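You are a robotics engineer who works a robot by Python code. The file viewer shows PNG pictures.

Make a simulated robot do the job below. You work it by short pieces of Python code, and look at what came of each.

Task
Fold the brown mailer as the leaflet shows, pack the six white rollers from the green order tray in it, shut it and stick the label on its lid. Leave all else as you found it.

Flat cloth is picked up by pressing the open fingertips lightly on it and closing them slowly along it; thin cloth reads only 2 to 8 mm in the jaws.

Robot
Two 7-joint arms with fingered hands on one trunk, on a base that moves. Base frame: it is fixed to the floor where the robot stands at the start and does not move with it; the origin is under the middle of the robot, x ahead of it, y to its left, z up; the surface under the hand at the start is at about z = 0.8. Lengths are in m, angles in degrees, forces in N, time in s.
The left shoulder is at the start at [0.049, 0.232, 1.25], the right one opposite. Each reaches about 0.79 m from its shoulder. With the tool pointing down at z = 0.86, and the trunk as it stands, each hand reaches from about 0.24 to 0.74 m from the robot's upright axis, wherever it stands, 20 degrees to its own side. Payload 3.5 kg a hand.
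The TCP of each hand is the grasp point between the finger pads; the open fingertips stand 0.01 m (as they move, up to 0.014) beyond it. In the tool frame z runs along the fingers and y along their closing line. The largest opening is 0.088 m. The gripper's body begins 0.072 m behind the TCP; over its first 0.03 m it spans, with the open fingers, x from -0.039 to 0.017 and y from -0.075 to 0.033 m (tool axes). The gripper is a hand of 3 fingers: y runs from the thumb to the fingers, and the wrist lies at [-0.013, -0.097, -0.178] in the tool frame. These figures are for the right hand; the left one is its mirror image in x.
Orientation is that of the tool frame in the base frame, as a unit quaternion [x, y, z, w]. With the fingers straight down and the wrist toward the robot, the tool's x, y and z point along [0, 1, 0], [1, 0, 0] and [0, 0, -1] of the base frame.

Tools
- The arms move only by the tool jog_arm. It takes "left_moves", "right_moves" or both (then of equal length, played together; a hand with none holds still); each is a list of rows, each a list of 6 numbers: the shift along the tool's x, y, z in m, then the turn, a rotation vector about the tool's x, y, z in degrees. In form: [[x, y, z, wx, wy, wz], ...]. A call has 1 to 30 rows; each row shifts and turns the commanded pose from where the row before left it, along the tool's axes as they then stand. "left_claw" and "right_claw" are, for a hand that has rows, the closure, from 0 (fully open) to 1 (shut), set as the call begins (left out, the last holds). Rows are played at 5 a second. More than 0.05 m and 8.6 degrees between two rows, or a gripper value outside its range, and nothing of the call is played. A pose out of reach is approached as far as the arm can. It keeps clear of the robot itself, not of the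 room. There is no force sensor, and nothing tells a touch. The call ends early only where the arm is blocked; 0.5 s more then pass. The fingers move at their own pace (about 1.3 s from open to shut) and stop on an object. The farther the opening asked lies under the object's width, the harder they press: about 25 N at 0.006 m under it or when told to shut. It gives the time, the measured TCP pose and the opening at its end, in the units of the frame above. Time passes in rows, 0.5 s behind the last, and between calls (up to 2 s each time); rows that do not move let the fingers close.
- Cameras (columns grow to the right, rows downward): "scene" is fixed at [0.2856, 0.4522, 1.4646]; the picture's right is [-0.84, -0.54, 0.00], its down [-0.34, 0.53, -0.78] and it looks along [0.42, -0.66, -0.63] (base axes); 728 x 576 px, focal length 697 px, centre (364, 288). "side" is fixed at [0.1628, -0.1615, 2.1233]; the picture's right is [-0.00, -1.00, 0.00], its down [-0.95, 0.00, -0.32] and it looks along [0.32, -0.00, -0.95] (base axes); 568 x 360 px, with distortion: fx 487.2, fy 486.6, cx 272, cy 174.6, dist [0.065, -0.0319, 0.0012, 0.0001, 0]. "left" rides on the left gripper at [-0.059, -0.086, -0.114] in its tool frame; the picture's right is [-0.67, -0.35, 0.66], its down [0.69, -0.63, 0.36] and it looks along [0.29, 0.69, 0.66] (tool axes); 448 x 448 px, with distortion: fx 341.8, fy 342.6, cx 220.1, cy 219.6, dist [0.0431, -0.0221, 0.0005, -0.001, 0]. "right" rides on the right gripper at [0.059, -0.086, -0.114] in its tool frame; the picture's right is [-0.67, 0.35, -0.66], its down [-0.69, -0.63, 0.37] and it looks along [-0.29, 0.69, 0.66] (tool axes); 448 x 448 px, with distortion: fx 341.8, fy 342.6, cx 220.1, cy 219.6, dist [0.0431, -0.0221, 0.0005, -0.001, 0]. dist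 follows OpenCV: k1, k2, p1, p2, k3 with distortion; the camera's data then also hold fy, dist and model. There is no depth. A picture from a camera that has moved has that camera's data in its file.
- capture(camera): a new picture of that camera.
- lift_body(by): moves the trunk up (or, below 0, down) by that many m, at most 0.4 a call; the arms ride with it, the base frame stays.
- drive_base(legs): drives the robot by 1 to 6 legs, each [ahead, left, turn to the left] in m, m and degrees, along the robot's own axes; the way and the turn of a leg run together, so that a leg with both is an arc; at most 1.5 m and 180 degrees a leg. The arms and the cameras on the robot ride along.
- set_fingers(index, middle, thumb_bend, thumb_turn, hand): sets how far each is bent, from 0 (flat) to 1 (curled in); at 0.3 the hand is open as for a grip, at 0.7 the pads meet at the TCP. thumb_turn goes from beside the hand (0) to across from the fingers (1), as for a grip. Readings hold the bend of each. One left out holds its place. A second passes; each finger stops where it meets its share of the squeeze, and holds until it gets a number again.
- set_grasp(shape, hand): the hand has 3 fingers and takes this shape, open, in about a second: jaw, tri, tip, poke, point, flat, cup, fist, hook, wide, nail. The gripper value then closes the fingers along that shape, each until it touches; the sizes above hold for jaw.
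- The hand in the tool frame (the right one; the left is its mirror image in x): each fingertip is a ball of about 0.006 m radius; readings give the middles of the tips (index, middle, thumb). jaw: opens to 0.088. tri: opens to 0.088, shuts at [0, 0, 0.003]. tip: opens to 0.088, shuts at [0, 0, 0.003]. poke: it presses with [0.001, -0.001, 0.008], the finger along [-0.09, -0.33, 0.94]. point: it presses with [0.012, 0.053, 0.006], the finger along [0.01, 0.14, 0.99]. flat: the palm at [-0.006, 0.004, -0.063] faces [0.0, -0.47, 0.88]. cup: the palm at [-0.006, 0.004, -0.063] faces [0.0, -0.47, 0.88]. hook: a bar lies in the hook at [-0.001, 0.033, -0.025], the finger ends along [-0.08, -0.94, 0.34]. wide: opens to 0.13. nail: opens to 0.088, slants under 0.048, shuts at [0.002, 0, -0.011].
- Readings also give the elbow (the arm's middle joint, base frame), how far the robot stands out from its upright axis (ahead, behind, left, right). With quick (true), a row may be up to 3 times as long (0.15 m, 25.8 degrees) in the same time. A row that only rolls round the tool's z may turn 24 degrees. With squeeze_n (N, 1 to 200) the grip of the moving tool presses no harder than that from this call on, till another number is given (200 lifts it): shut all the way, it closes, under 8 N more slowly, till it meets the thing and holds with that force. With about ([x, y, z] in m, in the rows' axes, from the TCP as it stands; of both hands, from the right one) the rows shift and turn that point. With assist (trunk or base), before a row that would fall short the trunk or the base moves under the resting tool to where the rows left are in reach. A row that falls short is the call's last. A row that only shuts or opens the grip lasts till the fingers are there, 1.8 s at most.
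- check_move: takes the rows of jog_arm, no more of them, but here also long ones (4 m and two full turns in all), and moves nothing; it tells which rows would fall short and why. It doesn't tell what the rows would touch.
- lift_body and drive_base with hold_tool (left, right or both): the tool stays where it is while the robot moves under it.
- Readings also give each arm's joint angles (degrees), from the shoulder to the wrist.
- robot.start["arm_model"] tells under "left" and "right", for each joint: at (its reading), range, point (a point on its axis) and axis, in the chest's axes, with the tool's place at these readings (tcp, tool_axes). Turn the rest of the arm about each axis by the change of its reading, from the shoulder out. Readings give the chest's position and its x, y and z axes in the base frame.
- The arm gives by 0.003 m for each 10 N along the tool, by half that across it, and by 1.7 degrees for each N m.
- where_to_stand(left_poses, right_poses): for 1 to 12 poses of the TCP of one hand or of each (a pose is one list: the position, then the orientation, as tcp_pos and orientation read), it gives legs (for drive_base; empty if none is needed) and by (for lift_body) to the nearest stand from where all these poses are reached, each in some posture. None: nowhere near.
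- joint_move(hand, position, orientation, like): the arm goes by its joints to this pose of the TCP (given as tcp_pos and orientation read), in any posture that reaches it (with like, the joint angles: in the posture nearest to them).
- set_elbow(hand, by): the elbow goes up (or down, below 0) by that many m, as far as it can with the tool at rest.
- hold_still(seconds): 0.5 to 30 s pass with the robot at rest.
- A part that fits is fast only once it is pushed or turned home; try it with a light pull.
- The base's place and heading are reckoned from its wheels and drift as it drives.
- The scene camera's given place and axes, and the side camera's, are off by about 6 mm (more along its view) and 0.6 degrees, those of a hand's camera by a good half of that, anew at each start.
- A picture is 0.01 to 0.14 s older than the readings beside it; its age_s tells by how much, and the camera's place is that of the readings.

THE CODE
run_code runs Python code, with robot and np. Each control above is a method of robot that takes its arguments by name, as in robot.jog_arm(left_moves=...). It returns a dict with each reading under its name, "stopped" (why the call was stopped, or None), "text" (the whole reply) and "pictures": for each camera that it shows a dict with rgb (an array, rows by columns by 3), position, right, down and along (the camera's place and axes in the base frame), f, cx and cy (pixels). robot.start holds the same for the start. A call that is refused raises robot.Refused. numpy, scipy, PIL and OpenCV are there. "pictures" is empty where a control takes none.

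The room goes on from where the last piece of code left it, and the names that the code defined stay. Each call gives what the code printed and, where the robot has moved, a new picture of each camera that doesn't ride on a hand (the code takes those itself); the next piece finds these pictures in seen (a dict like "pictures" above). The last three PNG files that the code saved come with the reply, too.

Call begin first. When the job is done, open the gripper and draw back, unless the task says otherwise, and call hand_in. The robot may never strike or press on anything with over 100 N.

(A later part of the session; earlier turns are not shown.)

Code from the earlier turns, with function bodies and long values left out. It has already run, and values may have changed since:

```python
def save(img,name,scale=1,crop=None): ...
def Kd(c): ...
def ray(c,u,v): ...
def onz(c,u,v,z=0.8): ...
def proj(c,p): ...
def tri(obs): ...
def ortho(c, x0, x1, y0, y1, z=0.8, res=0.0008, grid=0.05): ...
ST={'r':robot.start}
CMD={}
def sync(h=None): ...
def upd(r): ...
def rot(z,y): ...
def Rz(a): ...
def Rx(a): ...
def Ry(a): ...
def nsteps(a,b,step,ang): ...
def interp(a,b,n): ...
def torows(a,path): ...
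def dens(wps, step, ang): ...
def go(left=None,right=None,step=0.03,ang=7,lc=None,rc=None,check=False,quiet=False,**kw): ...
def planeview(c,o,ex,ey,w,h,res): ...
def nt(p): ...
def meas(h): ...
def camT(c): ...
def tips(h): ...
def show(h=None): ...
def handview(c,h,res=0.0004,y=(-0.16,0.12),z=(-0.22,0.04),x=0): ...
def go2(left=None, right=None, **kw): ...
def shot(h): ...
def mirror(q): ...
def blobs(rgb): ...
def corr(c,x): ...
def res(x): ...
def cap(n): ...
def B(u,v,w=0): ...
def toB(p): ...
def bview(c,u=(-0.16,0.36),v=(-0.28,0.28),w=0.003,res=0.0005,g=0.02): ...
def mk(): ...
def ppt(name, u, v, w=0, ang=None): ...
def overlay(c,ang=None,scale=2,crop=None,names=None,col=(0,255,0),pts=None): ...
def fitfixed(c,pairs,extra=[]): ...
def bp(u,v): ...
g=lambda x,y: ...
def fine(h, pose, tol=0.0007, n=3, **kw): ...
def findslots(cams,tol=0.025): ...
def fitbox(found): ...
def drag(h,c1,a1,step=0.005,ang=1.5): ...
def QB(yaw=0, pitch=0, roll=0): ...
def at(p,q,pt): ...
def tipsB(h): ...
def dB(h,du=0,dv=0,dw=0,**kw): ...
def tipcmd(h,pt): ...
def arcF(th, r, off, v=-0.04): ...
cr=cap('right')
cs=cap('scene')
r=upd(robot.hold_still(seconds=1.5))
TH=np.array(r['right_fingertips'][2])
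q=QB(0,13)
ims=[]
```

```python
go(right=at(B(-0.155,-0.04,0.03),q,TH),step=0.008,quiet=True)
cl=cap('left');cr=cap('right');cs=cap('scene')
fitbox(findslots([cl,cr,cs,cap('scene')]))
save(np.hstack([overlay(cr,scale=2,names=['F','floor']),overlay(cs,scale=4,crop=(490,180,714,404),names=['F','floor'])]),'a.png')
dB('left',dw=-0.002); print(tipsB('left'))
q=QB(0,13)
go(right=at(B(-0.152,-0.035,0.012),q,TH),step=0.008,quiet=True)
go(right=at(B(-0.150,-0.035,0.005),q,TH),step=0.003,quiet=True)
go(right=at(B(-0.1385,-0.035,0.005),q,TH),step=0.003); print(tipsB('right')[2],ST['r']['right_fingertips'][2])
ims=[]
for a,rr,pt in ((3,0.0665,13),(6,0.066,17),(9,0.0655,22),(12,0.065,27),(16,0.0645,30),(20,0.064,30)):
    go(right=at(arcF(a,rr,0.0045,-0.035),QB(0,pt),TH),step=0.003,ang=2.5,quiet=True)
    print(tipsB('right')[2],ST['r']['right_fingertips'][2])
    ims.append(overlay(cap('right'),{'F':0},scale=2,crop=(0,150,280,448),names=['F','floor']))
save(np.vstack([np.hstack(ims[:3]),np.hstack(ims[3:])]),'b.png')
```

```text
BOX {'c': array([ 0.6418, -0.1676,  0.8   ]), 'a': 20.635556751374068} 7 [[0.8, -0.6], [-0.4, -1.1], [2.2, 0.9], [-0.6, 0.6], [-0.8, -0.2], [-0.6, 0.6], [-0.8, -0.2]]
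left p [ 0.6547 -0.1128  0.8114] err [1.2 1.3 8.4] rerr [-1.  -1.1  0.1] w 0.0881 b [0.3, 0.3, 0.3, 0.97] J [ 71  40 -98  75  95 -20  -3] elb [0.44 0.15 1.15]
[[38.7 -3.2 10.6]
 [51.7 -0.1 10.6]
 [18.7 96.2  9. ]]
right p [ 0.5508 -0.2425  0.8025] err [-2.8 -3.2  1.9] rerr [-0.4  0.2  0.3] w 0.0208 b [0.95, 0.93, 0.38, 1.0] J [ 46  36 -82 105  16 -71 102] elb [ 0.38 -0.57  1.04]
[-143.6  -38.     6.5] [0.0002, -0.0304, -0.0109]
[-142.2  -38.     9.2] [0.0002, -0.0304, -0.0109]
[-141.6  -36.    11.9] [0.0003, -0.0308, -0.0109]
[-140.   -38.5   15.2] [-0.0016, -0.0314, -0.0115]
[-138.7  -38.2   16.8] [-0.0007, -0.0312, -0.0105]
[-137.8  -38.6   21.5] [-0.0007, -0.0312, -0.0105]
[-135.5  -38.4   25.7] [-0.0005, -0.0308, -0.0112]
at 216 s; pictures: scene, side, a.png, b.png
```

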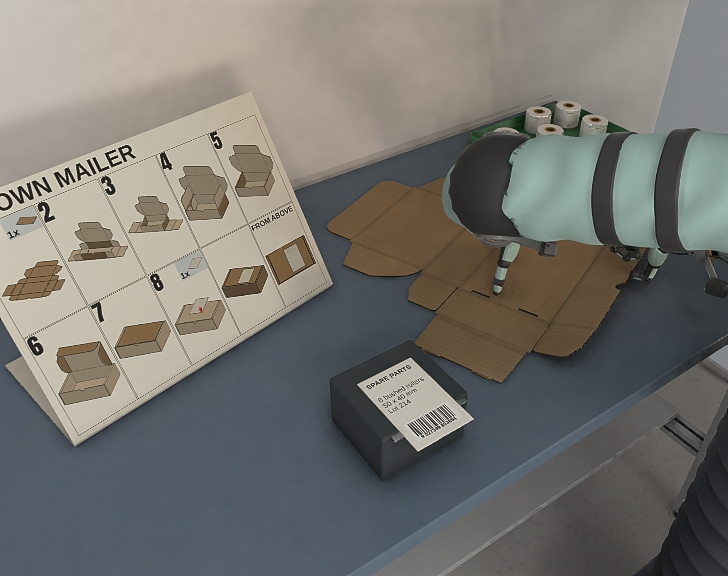

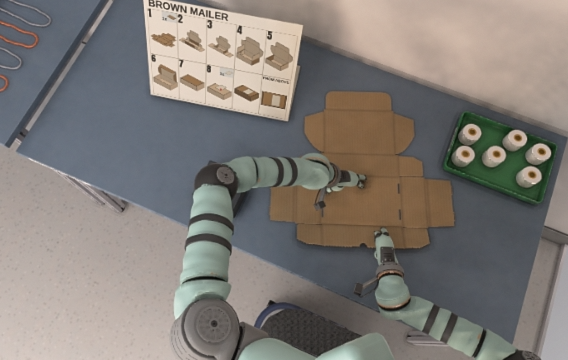

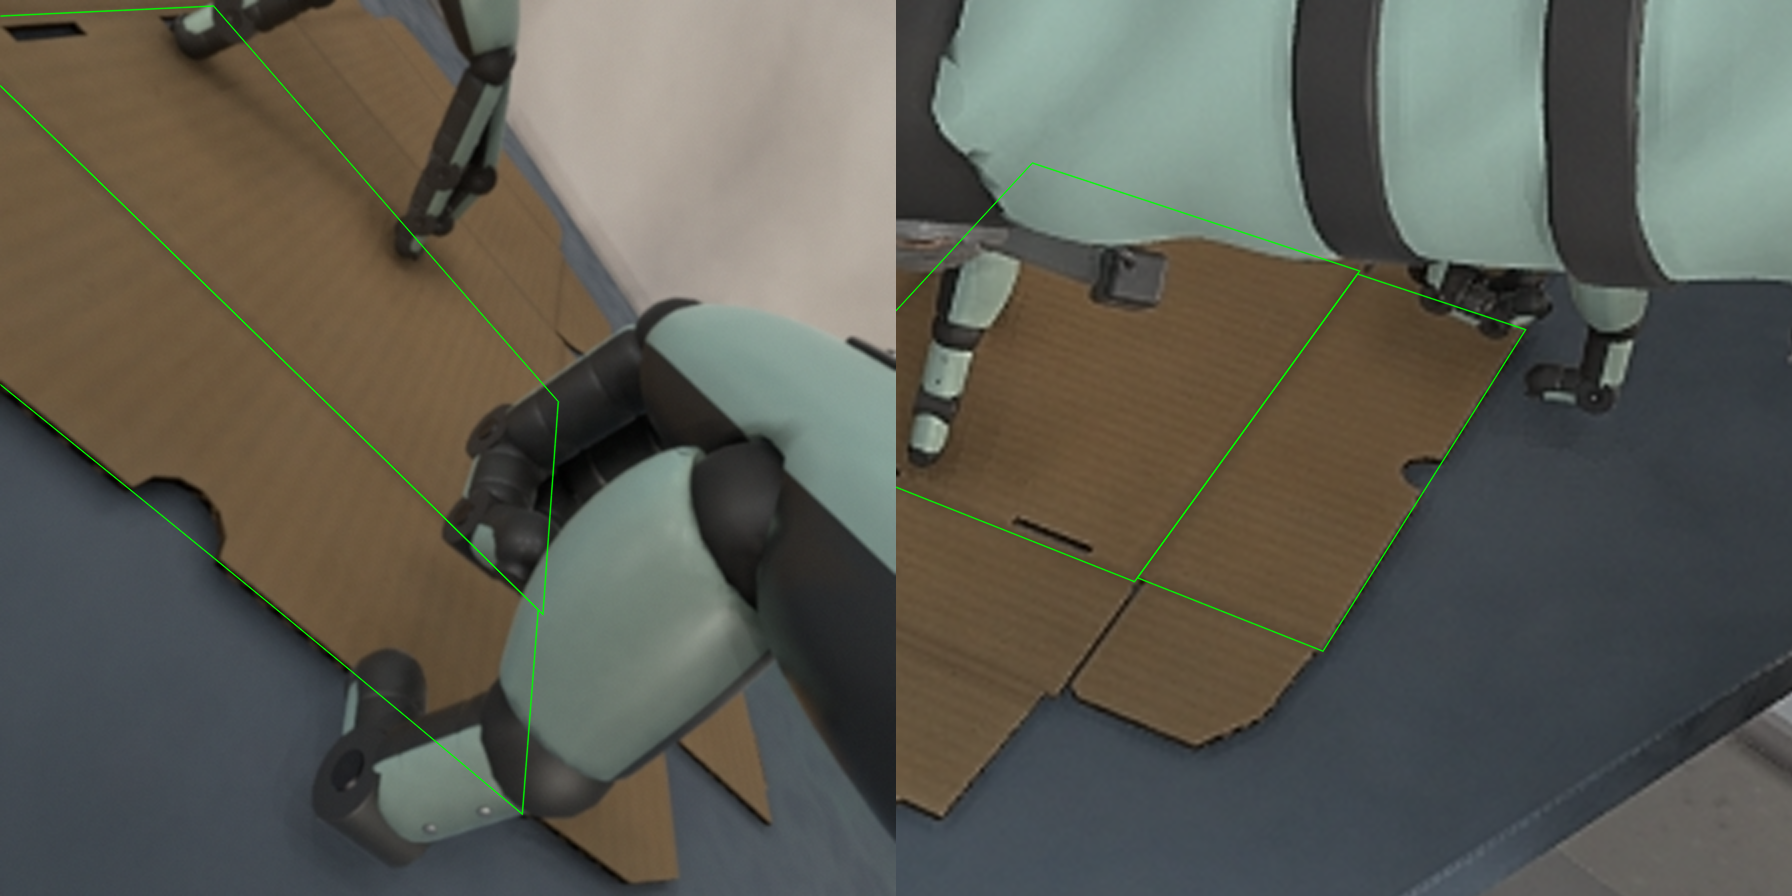

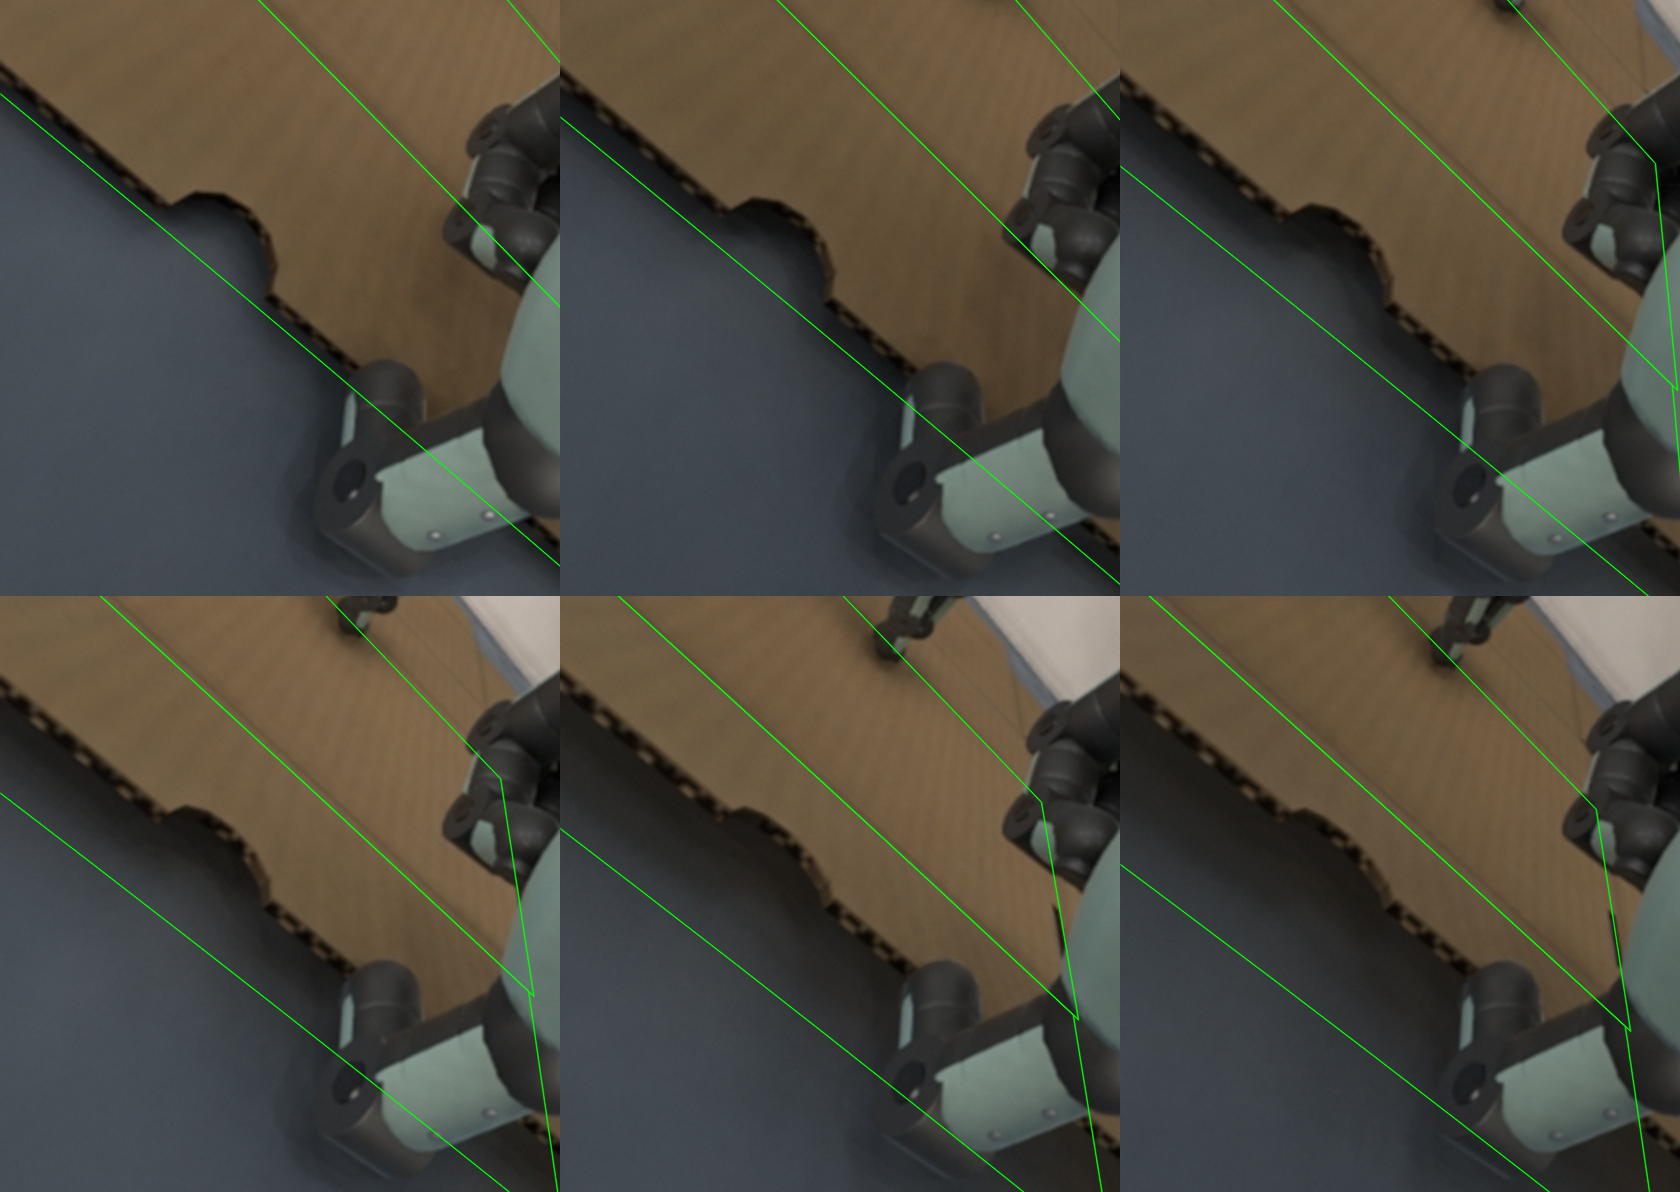

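```python
cl=cap('left');cr=cap('right');cs=cap('scene')
old=tipcmd('right',TH); oldT=B(*old)
fitbox(findslots([cl,cr,cs,cap('scene')]))
print(tipcmd('right',TH),tipsB('right')[2])
save(np.hstack([overlay(cr,{'F':17},scale=2,names=['F','floor']),overlay(cs,{'F':17},scale=4,crop=(490,180,714,404),names=['F','floor','eFL'])]),'a.png')
def rotF(p,da,dr=0):
    # turn a box-frame point about the front crease
    d=np.array([-(p[0]+0.0715),p[2]-0.0015]); r=np.linalg.norm(d)+dr; t=np.arctan2(d[1],d[0])+np.radians(da)
    return np.array([-0.0715-r*np.cos(t),p[1],0.0015+r*np.sin(t)])
offc=np.array([0.0057,0,-0.0057])
c0=tipcmd('right',TH)+offc
ims=[]
for da in (5,10,15,20,25,30):
    go(right=at(B(*(rotF(c0,da,-da*0.00005)-offc)),CMD['right'][1],TH),step=0.003,quiet=True)
    print(tipsB('right')[2],ST['r']['right_fingertips'][2])
    ims.append(overlay(cap('right'),{'F':17+da},scale=2,crop=(0,150,280,448),names=['F','floor']))
save(np.vstack([np.hstack(ims[:3]),np.hstack(ims[3:])]),'b.png')
```

```text
BOX {'c': array([ 0.6443, -0.1676,  0.8   ]), 'a': 20.471658313191504} 6 [[1.2, -1.3], [-0.1, -1.0], [-0.1, 0.4], [-0.4, 0.7], [-0.1, 0.4], [-0.6, 0.7]]
[-0.1324 -0.0344  0.0276] [-137.8  -37.9   25.7]
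[-134.7  -38.3   29.5] [-0.0005, -0.0308, -0.0112]
[-132.   -37.8   34.4] [-0.0005, -0.0308, -0.0112]
[-129.7  -38.6   37.8] [-0.0005, -0.0308, -0.0112]
[-127.8  -38.2   41.9] [-0.0005, -0.0314, -0.0113]
[-123.9  -37.7   46.7] [-0.0003, -0.0314, -0.0112]
[-120.   -37.2   50.4] [-0.0003, -0.0314, -0.0112]
at 224 s; pictures: scene, side, a.png, b.png
```

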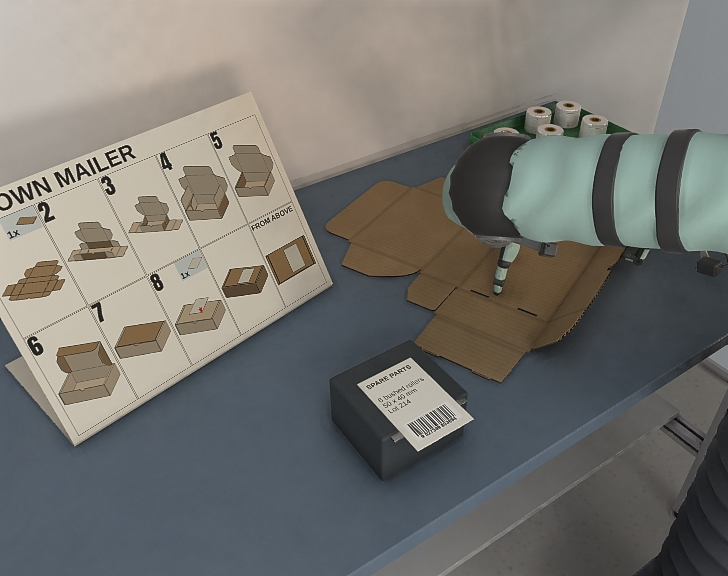

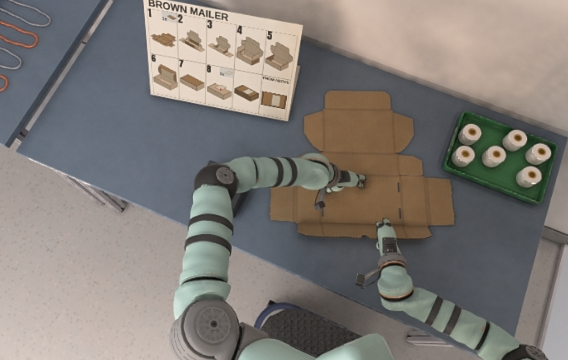

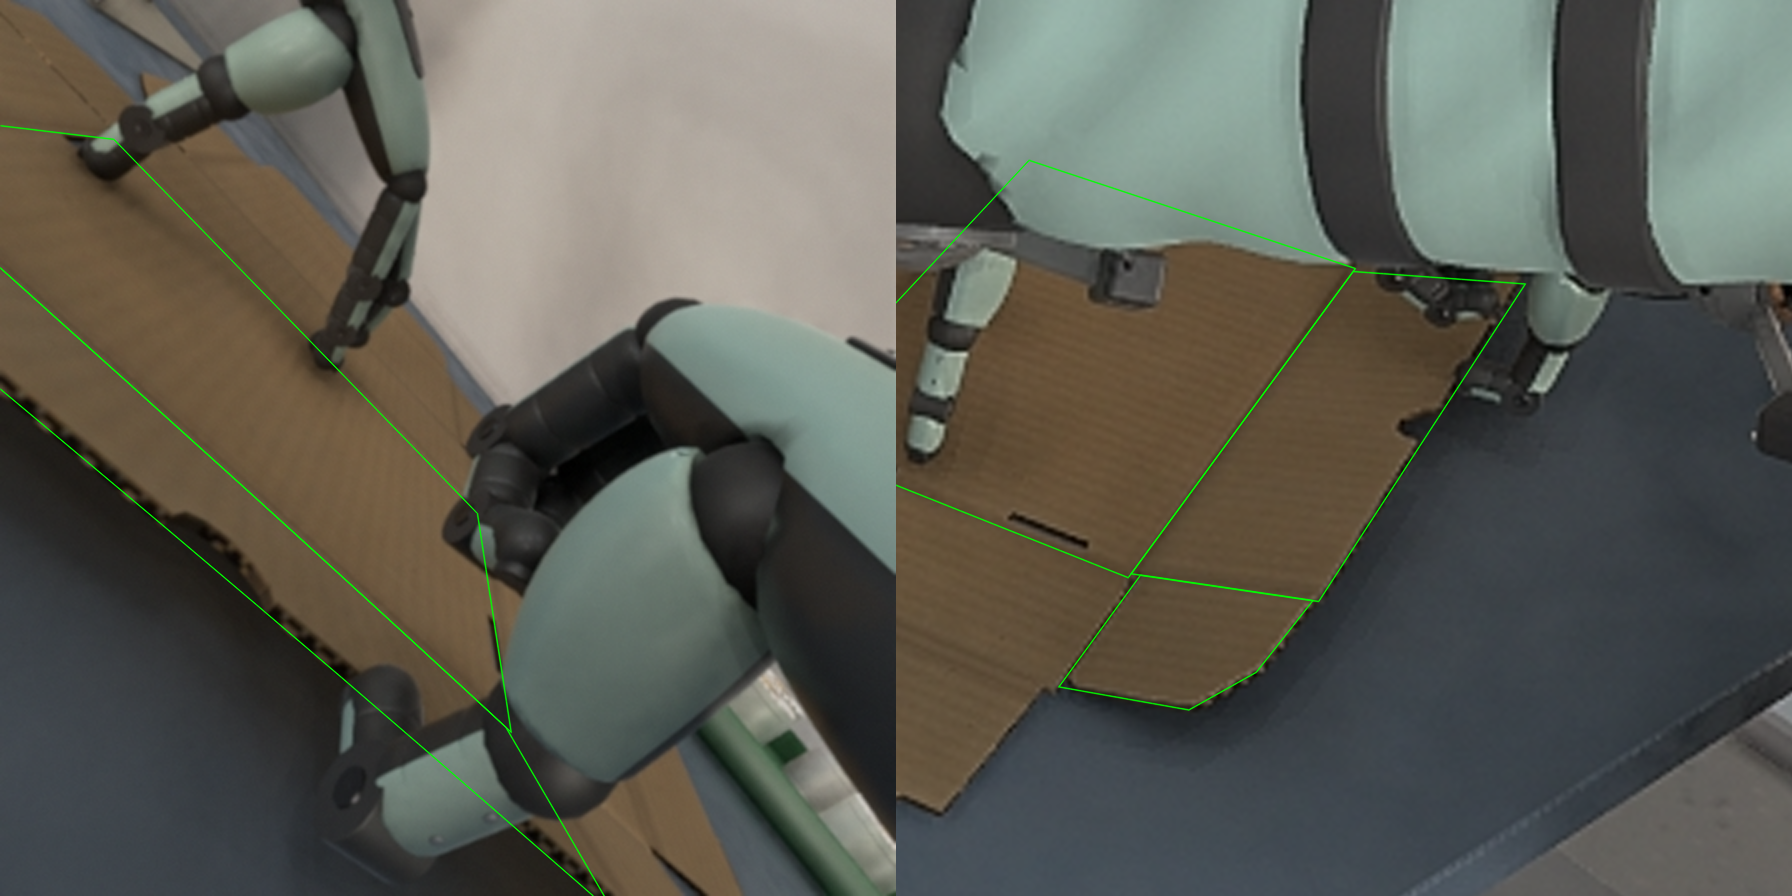

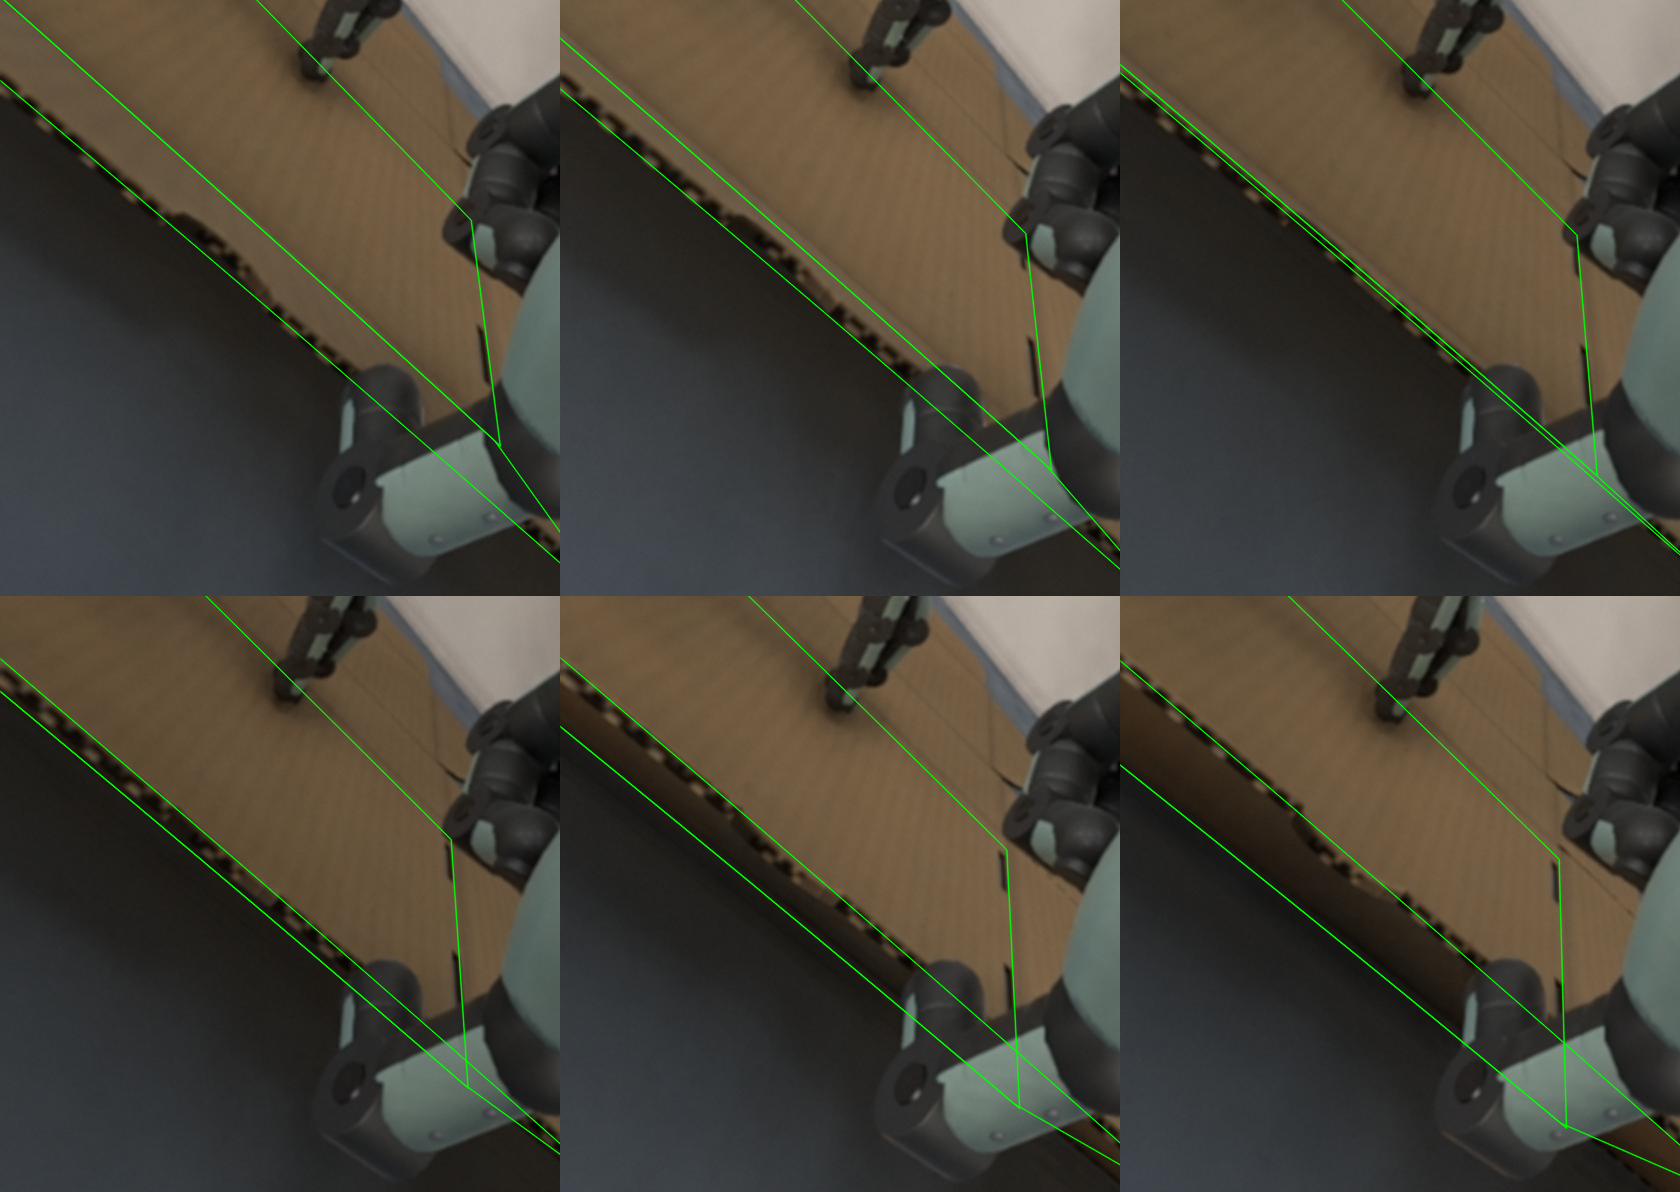

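```python
dB('right',du=-0.018,dw=0.010,step=0.004,quiet=True)
dB('right',du=-0.02,dw=0.0,step=0.008)
def multi(c,key,vals,names,**kw):
    im=None
    cols=[(0,255,0),(255,0,0),(0,200,255),(255,255,0),(255,0,255)]
    base=overlay(c,names=['floor'],col=(255,255,255),**kw)
    ref=overlay(c,names=['floor'],col=(255,255,255),**kw).copy()
    for v,col in zip(vals,cols):
        o=overlay(c,{key:v},names=['floor']+names,col=col,**kw); o0=overlay(c,names=['floor'],col=col,**kw)
        m=(o!=o0).any(2); base[m]=o[m]
    return base
cl=cap('left');cr=cap('right');cs=cap('scene')
fitbox(findslots([cl,cr,cs,cap('scene')]))
save(np.hstack([multi(cr,'F',[10,20,30,40],['F'],scale=2),multi(cs,'F',[10,20,30,40],['F'],scale=4,crop=(490,180,714,404))]),'a.png')
```

```text
right p [ 0.5417 -0.2452  0.8646] err [-1.6 -2.2 -1.5] rerr [-0.4 -0.2  0.2] w 0.0199 b [0.95, 0.93, 0.38, 1.0] J [ 40  40 -79 117  -5 -76 109] elb [ 0.35 -0.6   1.03]
BOX {'c': array([ 0.648 , -0.1666,  0.8   ]), 'a': 21.5424668325109} 7 [[0.9, -1.2], [0.4, -1.3], [-1.5, 1.4], [0.3, 0.6], [-0.0, -0.0], [0.3, 0.6], [-0.5, -0.2]]
at 229 s; pictures: scene, side, a.png
```

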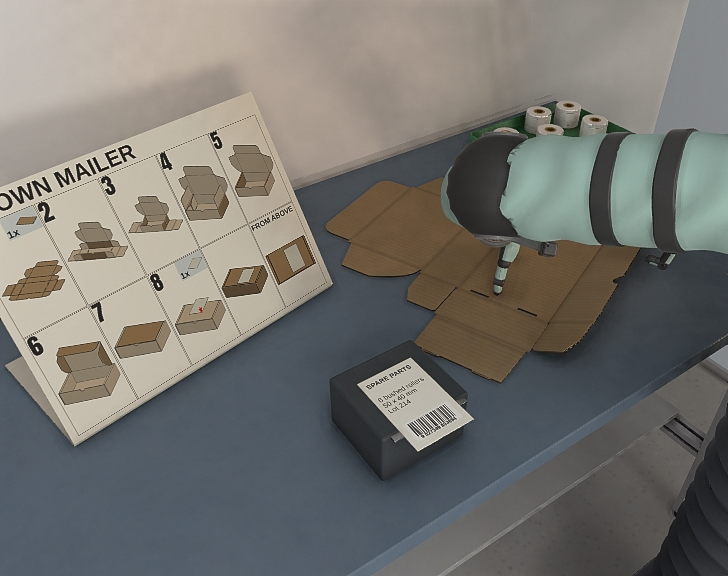

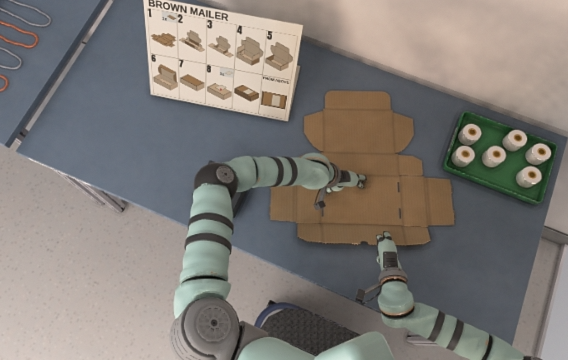

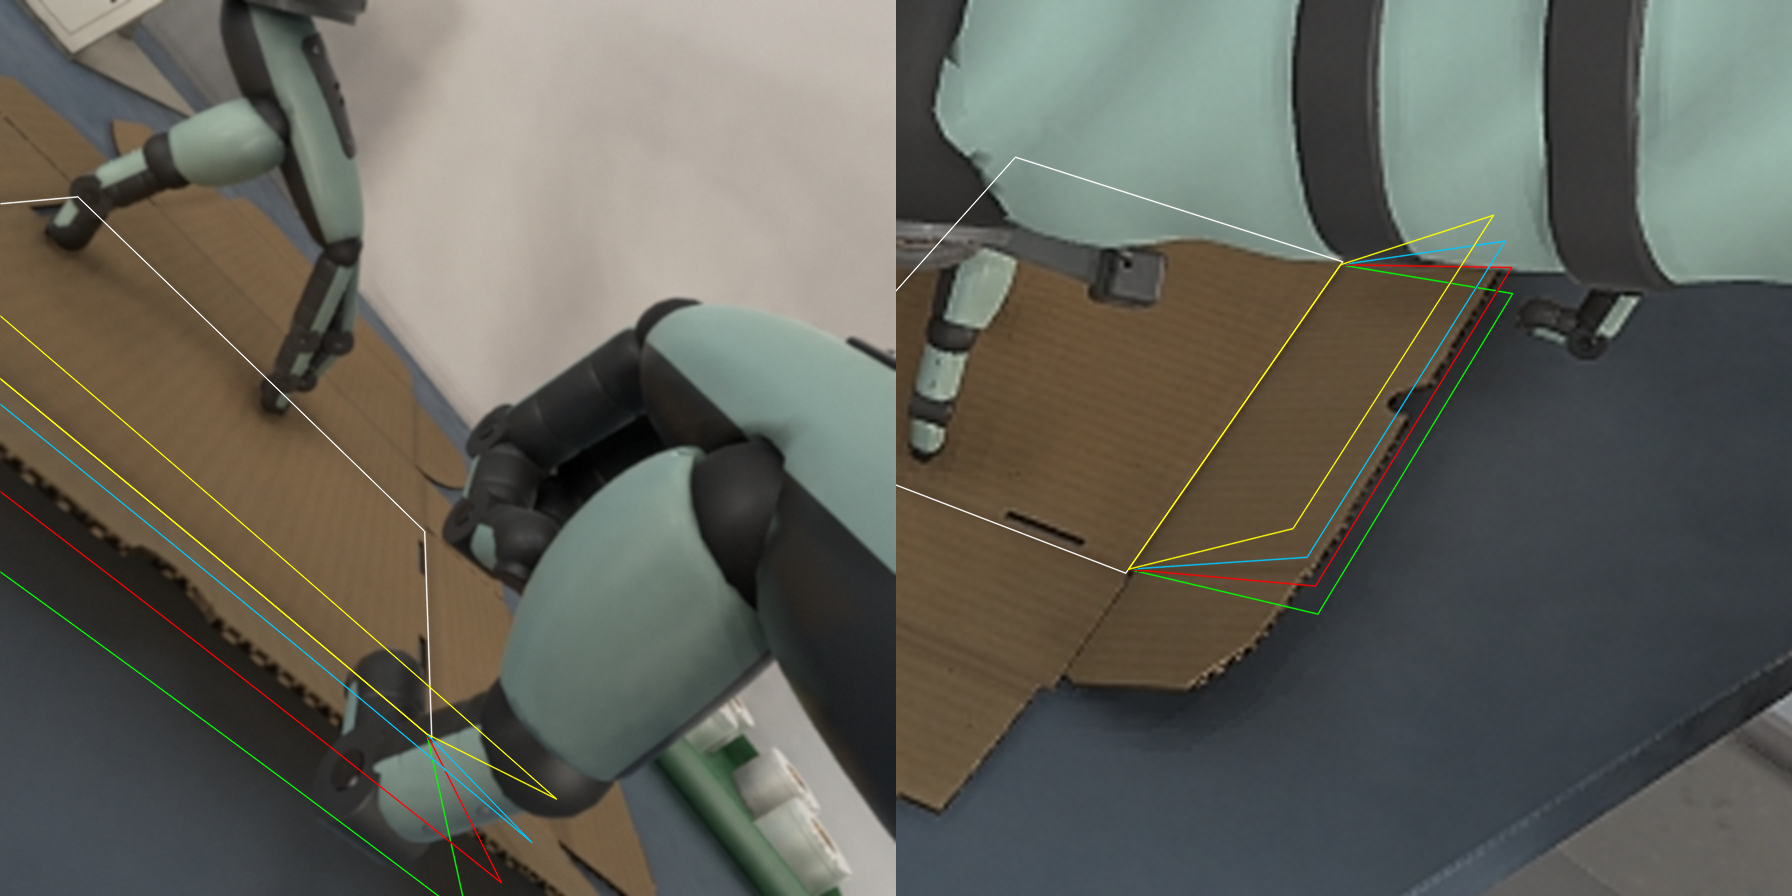

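```python
q=QB(0,13)
go(right=[at(B(-0.155,-0.035,0.035),q,TH),at(B(-0.150,-0.035,0.016),q,TH),at(arcF(22,0.058,-0.0075,-0.035),q,TH)],step=0.006)
go(right=[at(arcF(a,0.058,-0.0075,-0.035),q,TH) for a in range(25,71,5)],step=0.006); print(tipsB('right')[2])
im1=overlay(cap('right'),{'F':70},scale=2,names=['F','floor'])
go(right=[at(arcF(a,0.058,-0.0075,-0.035),q,TH) for a in range(75,111,5)],step=0.006); print(tipsB('right')[2])
cs=cap('scene'); fitbox(findslots([cap('left'),cs]))
save(np.hstack([im1,multi(cs,'F',[90,100,110,120],['F'],scale=4,crop=(490,180,714,404))]),'a.png')
go(right=[at(arcF(a,0.058,-0.0075,-0.035),q,TH) for a in range(105,59,-5)],step=0.008)
cs=cap('scene');cr=cap('right')
save(np.hstack([multi(cr,'F',[70,80,90,100],['F'],scale=2),multi(cs,'F',[70,80,90,100],['F'],scale=4,crop=(490,180,714,404))]),'b.png')
```

```text
right p [ 0.5693 -0.2373  0.8117] err [-1.4 -1.5 -0.2] rerr [0.  0.1 0.4] w 0.0199 b [0.95, 0.93, 0.38, 1.0] J [ 48  36 -80 104  17 -68  99] elb [ 0.39 -0.57  1.05]
right p [ 0.5963 -0.2257  0.8485] err [-2.  -0.8 -0.5] rerr [-0.1 -0.1  0.4] w 0.0212 b [0.95, 0.93, 0.38, 1.0] J [ 54  36 -78 104  25 -69  97] elb [ 0.41 -0.56  1.07]
[-101.5  -35.7   52. ]
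right p [ 0.6338 -0.2122  0.8534] err [-1.4 -1.8 -0.8] rerr [0.  0.1 0.4] w 0.0212 b [0.95, 0.93, 0.38, 1.0] J [ 58  32 -78  95  28 -64  94] elb [ 0.42 -0.54  1.08]
[-61.7 -36.9  57. ]
BOX {'c': array([ 0.6479, -0.1661,  0.8   ]), 'a': 21.770717673191317} 3 [[1.4, 0.0], [-1.2, -1.1], [-0.2, 1.1]]
right p [ 0.5904 -0.2295  0.8406] err [-0.2 -1.5 -3. ] rerr [-0.  -0.   0.4] w 0.0204 b [0.95, 0.93, 0.38, 1.0] J [ 53  36 -79 104  24 -69  98] elb [ 0.4  -0.56  1.07]
at 244 s; pictures: scene, side, a.png, b.png
```

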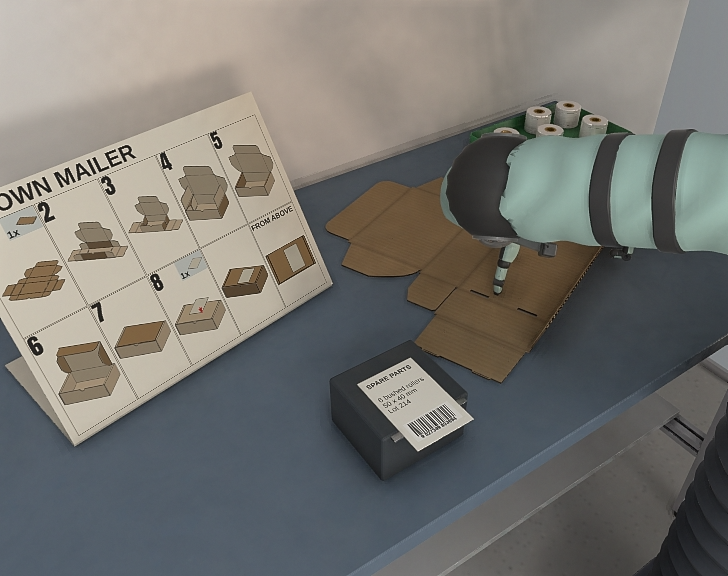

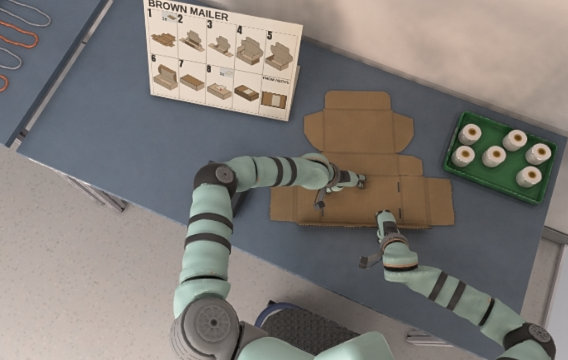

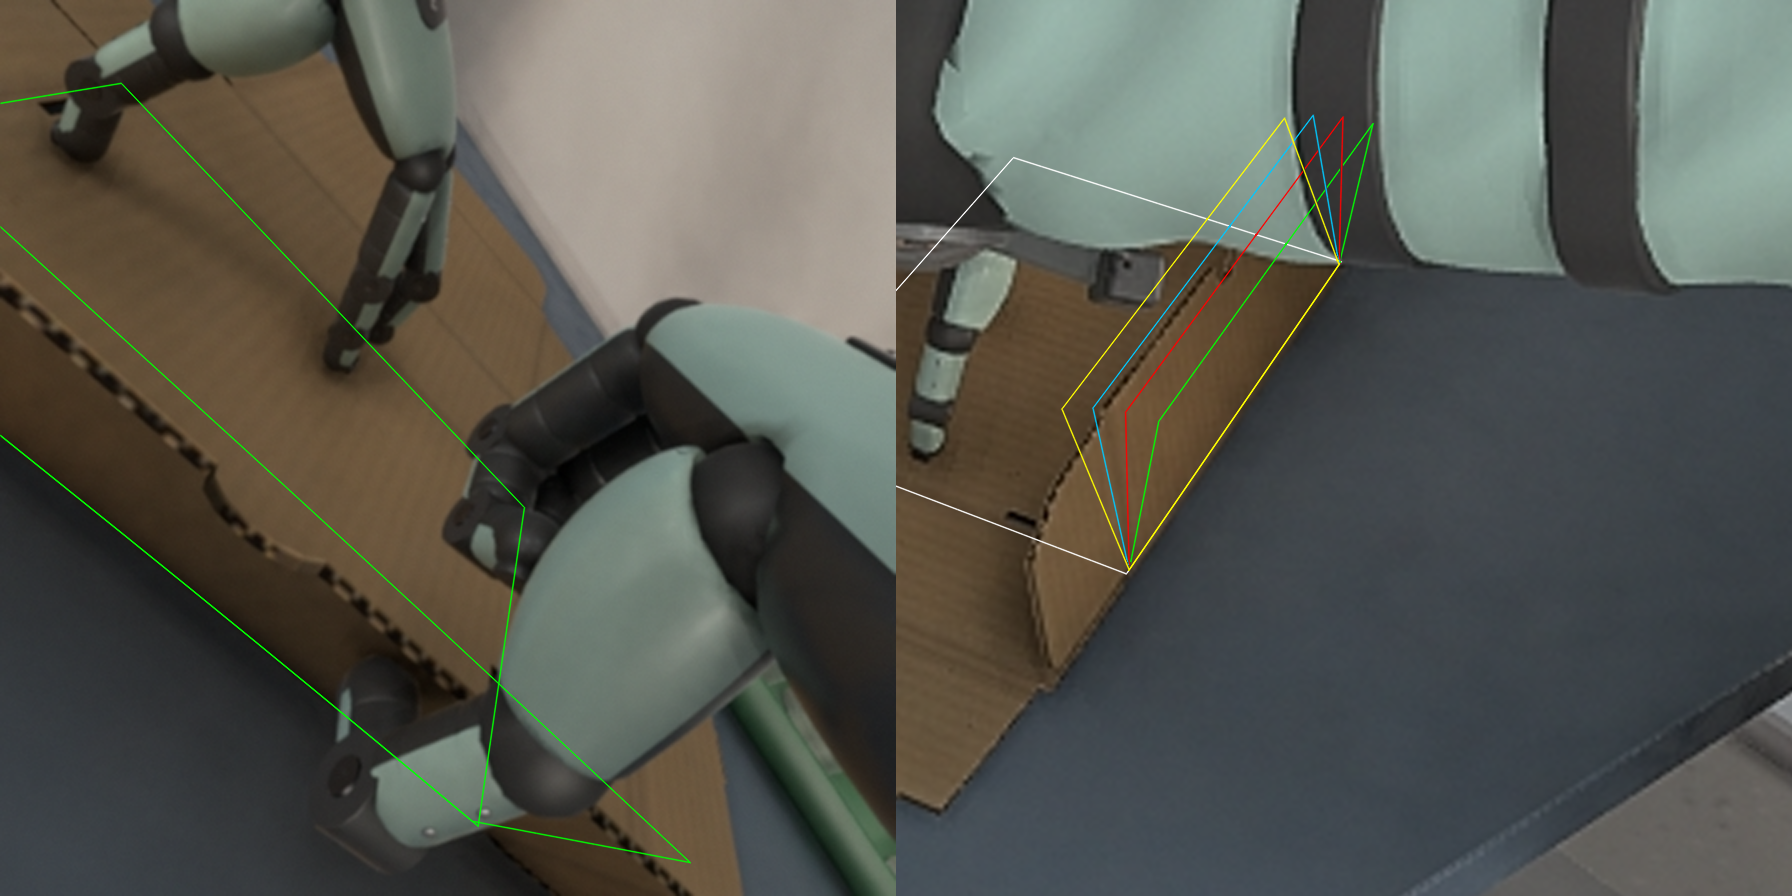

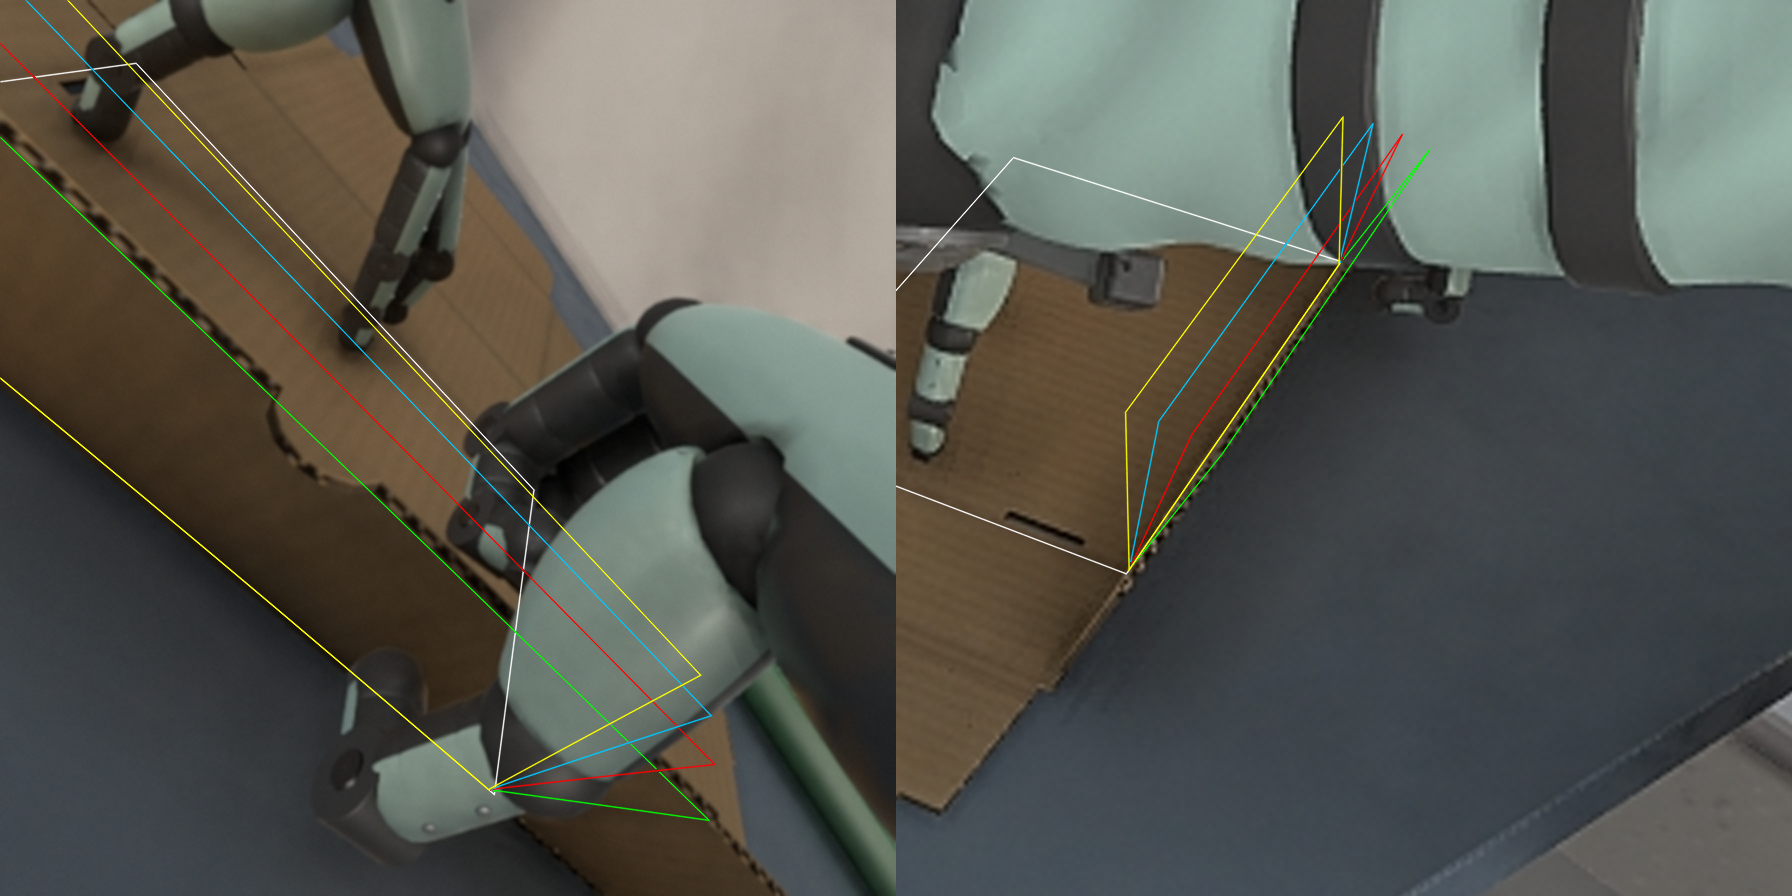

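```python
print(tipsB('right'))
dB('right',du=-0.003,dw=0.012,step=0.004,quiet=True)
dB('right',du=-0.01,dw=0.02,step=0.008)
cs=cap('scene');cr=cap('right')
save(np.hstack([multi(cr,'F',[70,80,90,100],['F'],scale=2),multi(cs,'F',[70,80,90,100],['F'],scale=4,crop=(490,180,714,404))]),'b.png')
```

```text
[[ -95.9  -33.5   79.4]
 [ -88.9  -44.3   79.1]
 [-107.6  -36.5   44.8]]
right p [ 0.5771 -0.2334  0.8742] err [-1.4 -0.6 -1.4] rerr [-0.  -0.   0.4] w 0.02 b [0.95, 0.93, 0.38, 1.0] J [ 54  39 -77 112  28 -76  99] elb [ 0.41 -0.57  1.08]
at 249 s; pictures: scene, side, b.png
```

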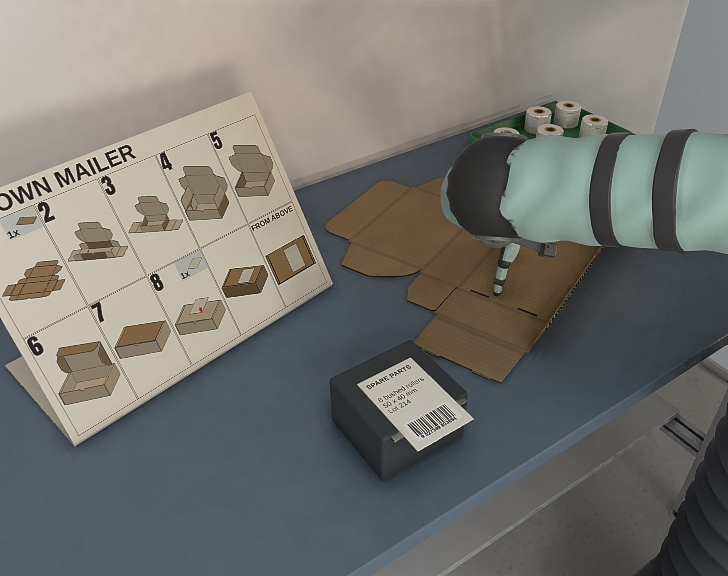

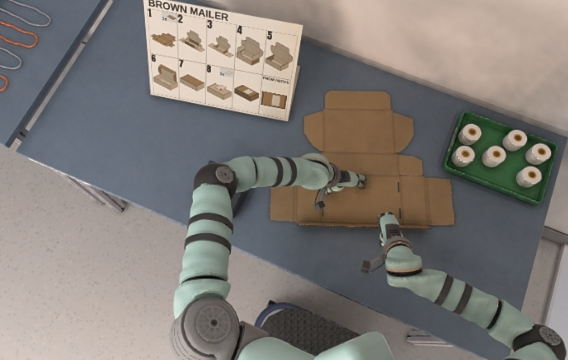

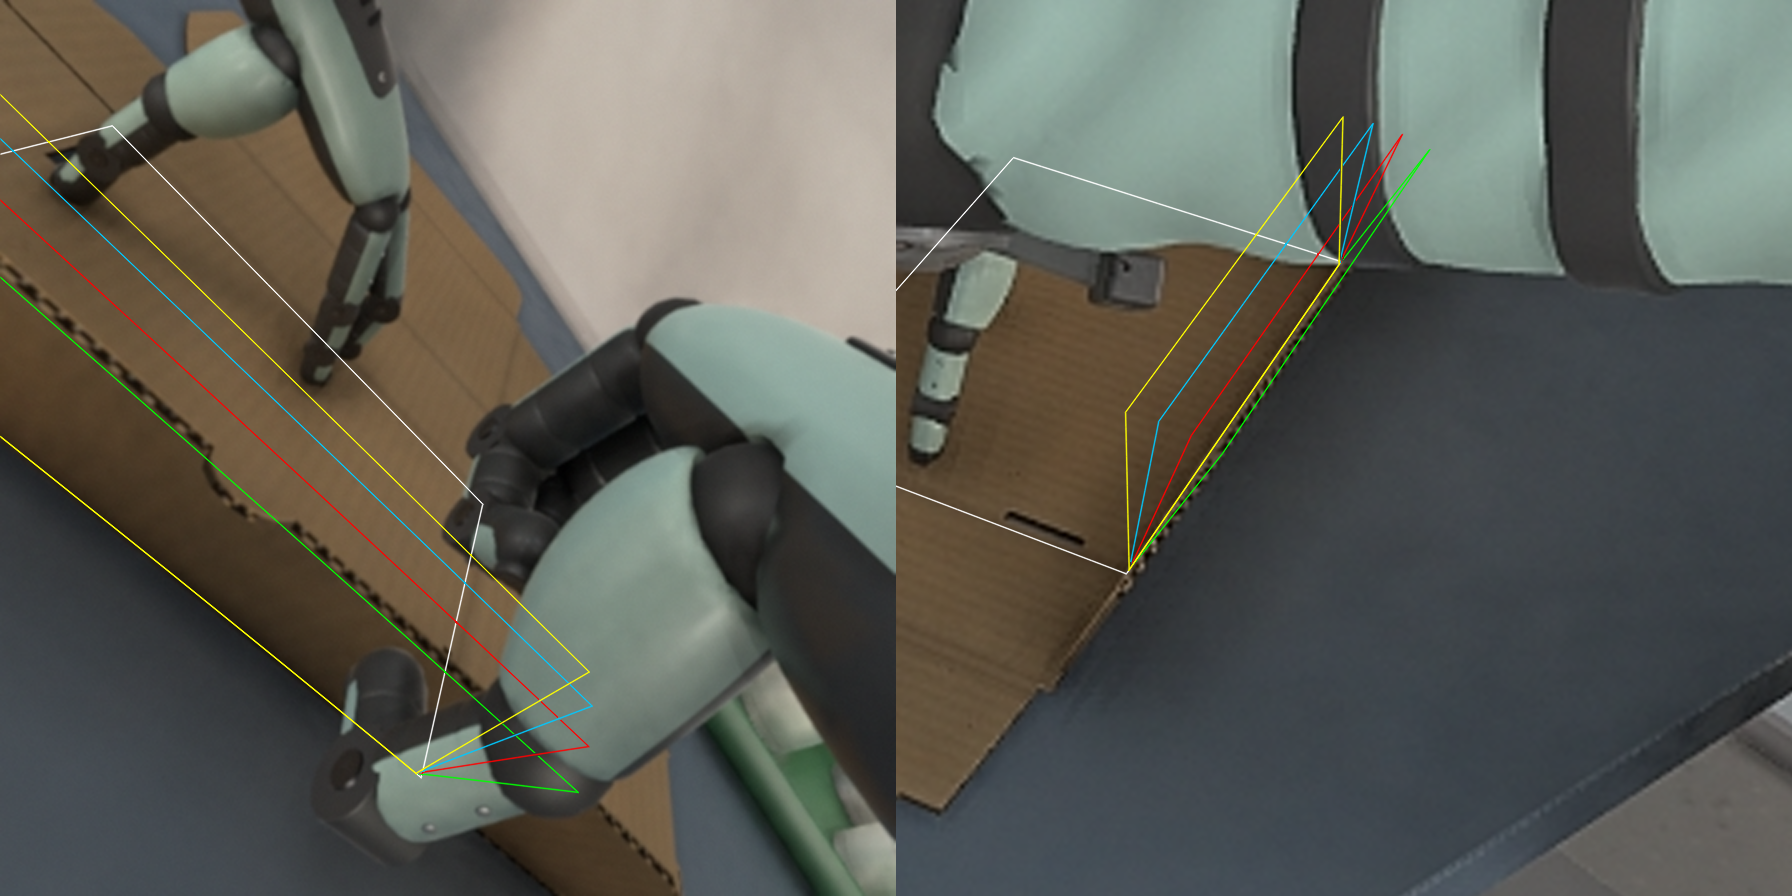

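```python
go(right=[at(arcF(62,0.060,-0.0075,-0.038),q,TH)],step=0.008,quiet=True)
go(right=[at(arcF(a,0.058,-0.0065,-0.038),q,TH) for a in range(70,131,5)],step=0.006); print(tipsB('right')[2])
cs=cap('scene')
im1=multi(cs,'F',[110,120,130,140],['F'],scale=4,crop=(490,180,714,404))
go(right=[at(arcF(a,0.060,-0.0075,-0.038),q,TH) for a in range(125,79,-5)],step=0.008,quiet=True)
dB('right',du=-0.01,dw=0.02,step=0.008)
cs=cap('scene');cr=cap('right')
save(np.hstack([im1,multi(cs,'F',[70,80,90,100],['F'],scale=4,crop=(490,180,714,404))]),'b.png')
```

```text
right p [ 0.6524 -0.2075  0.846 ] err [-2.2 -1.9  0.3] rerr [-0.1  0.1  0.4] w 0.0211 b [0.95, 0.93, 0.38, 1.0] J [ 59  30 -78  89  28 -60  91] elb [ 0.43 -0.52  1.08]
[-42.7 -39.1  50.3]
right p [ 0.6008 -0.2297  0.8734] err [ 2.  -1.8 -1.5] rerr [-0.1  0.   0.4] w 0.02 b [0.95, 0.93, 0.38, 1.0] J [ 56  38 -77 107  30 -72  96] elb [ 0.41 -0.56  1.09]
at 260 s; pictures: scene, side, b.png
```

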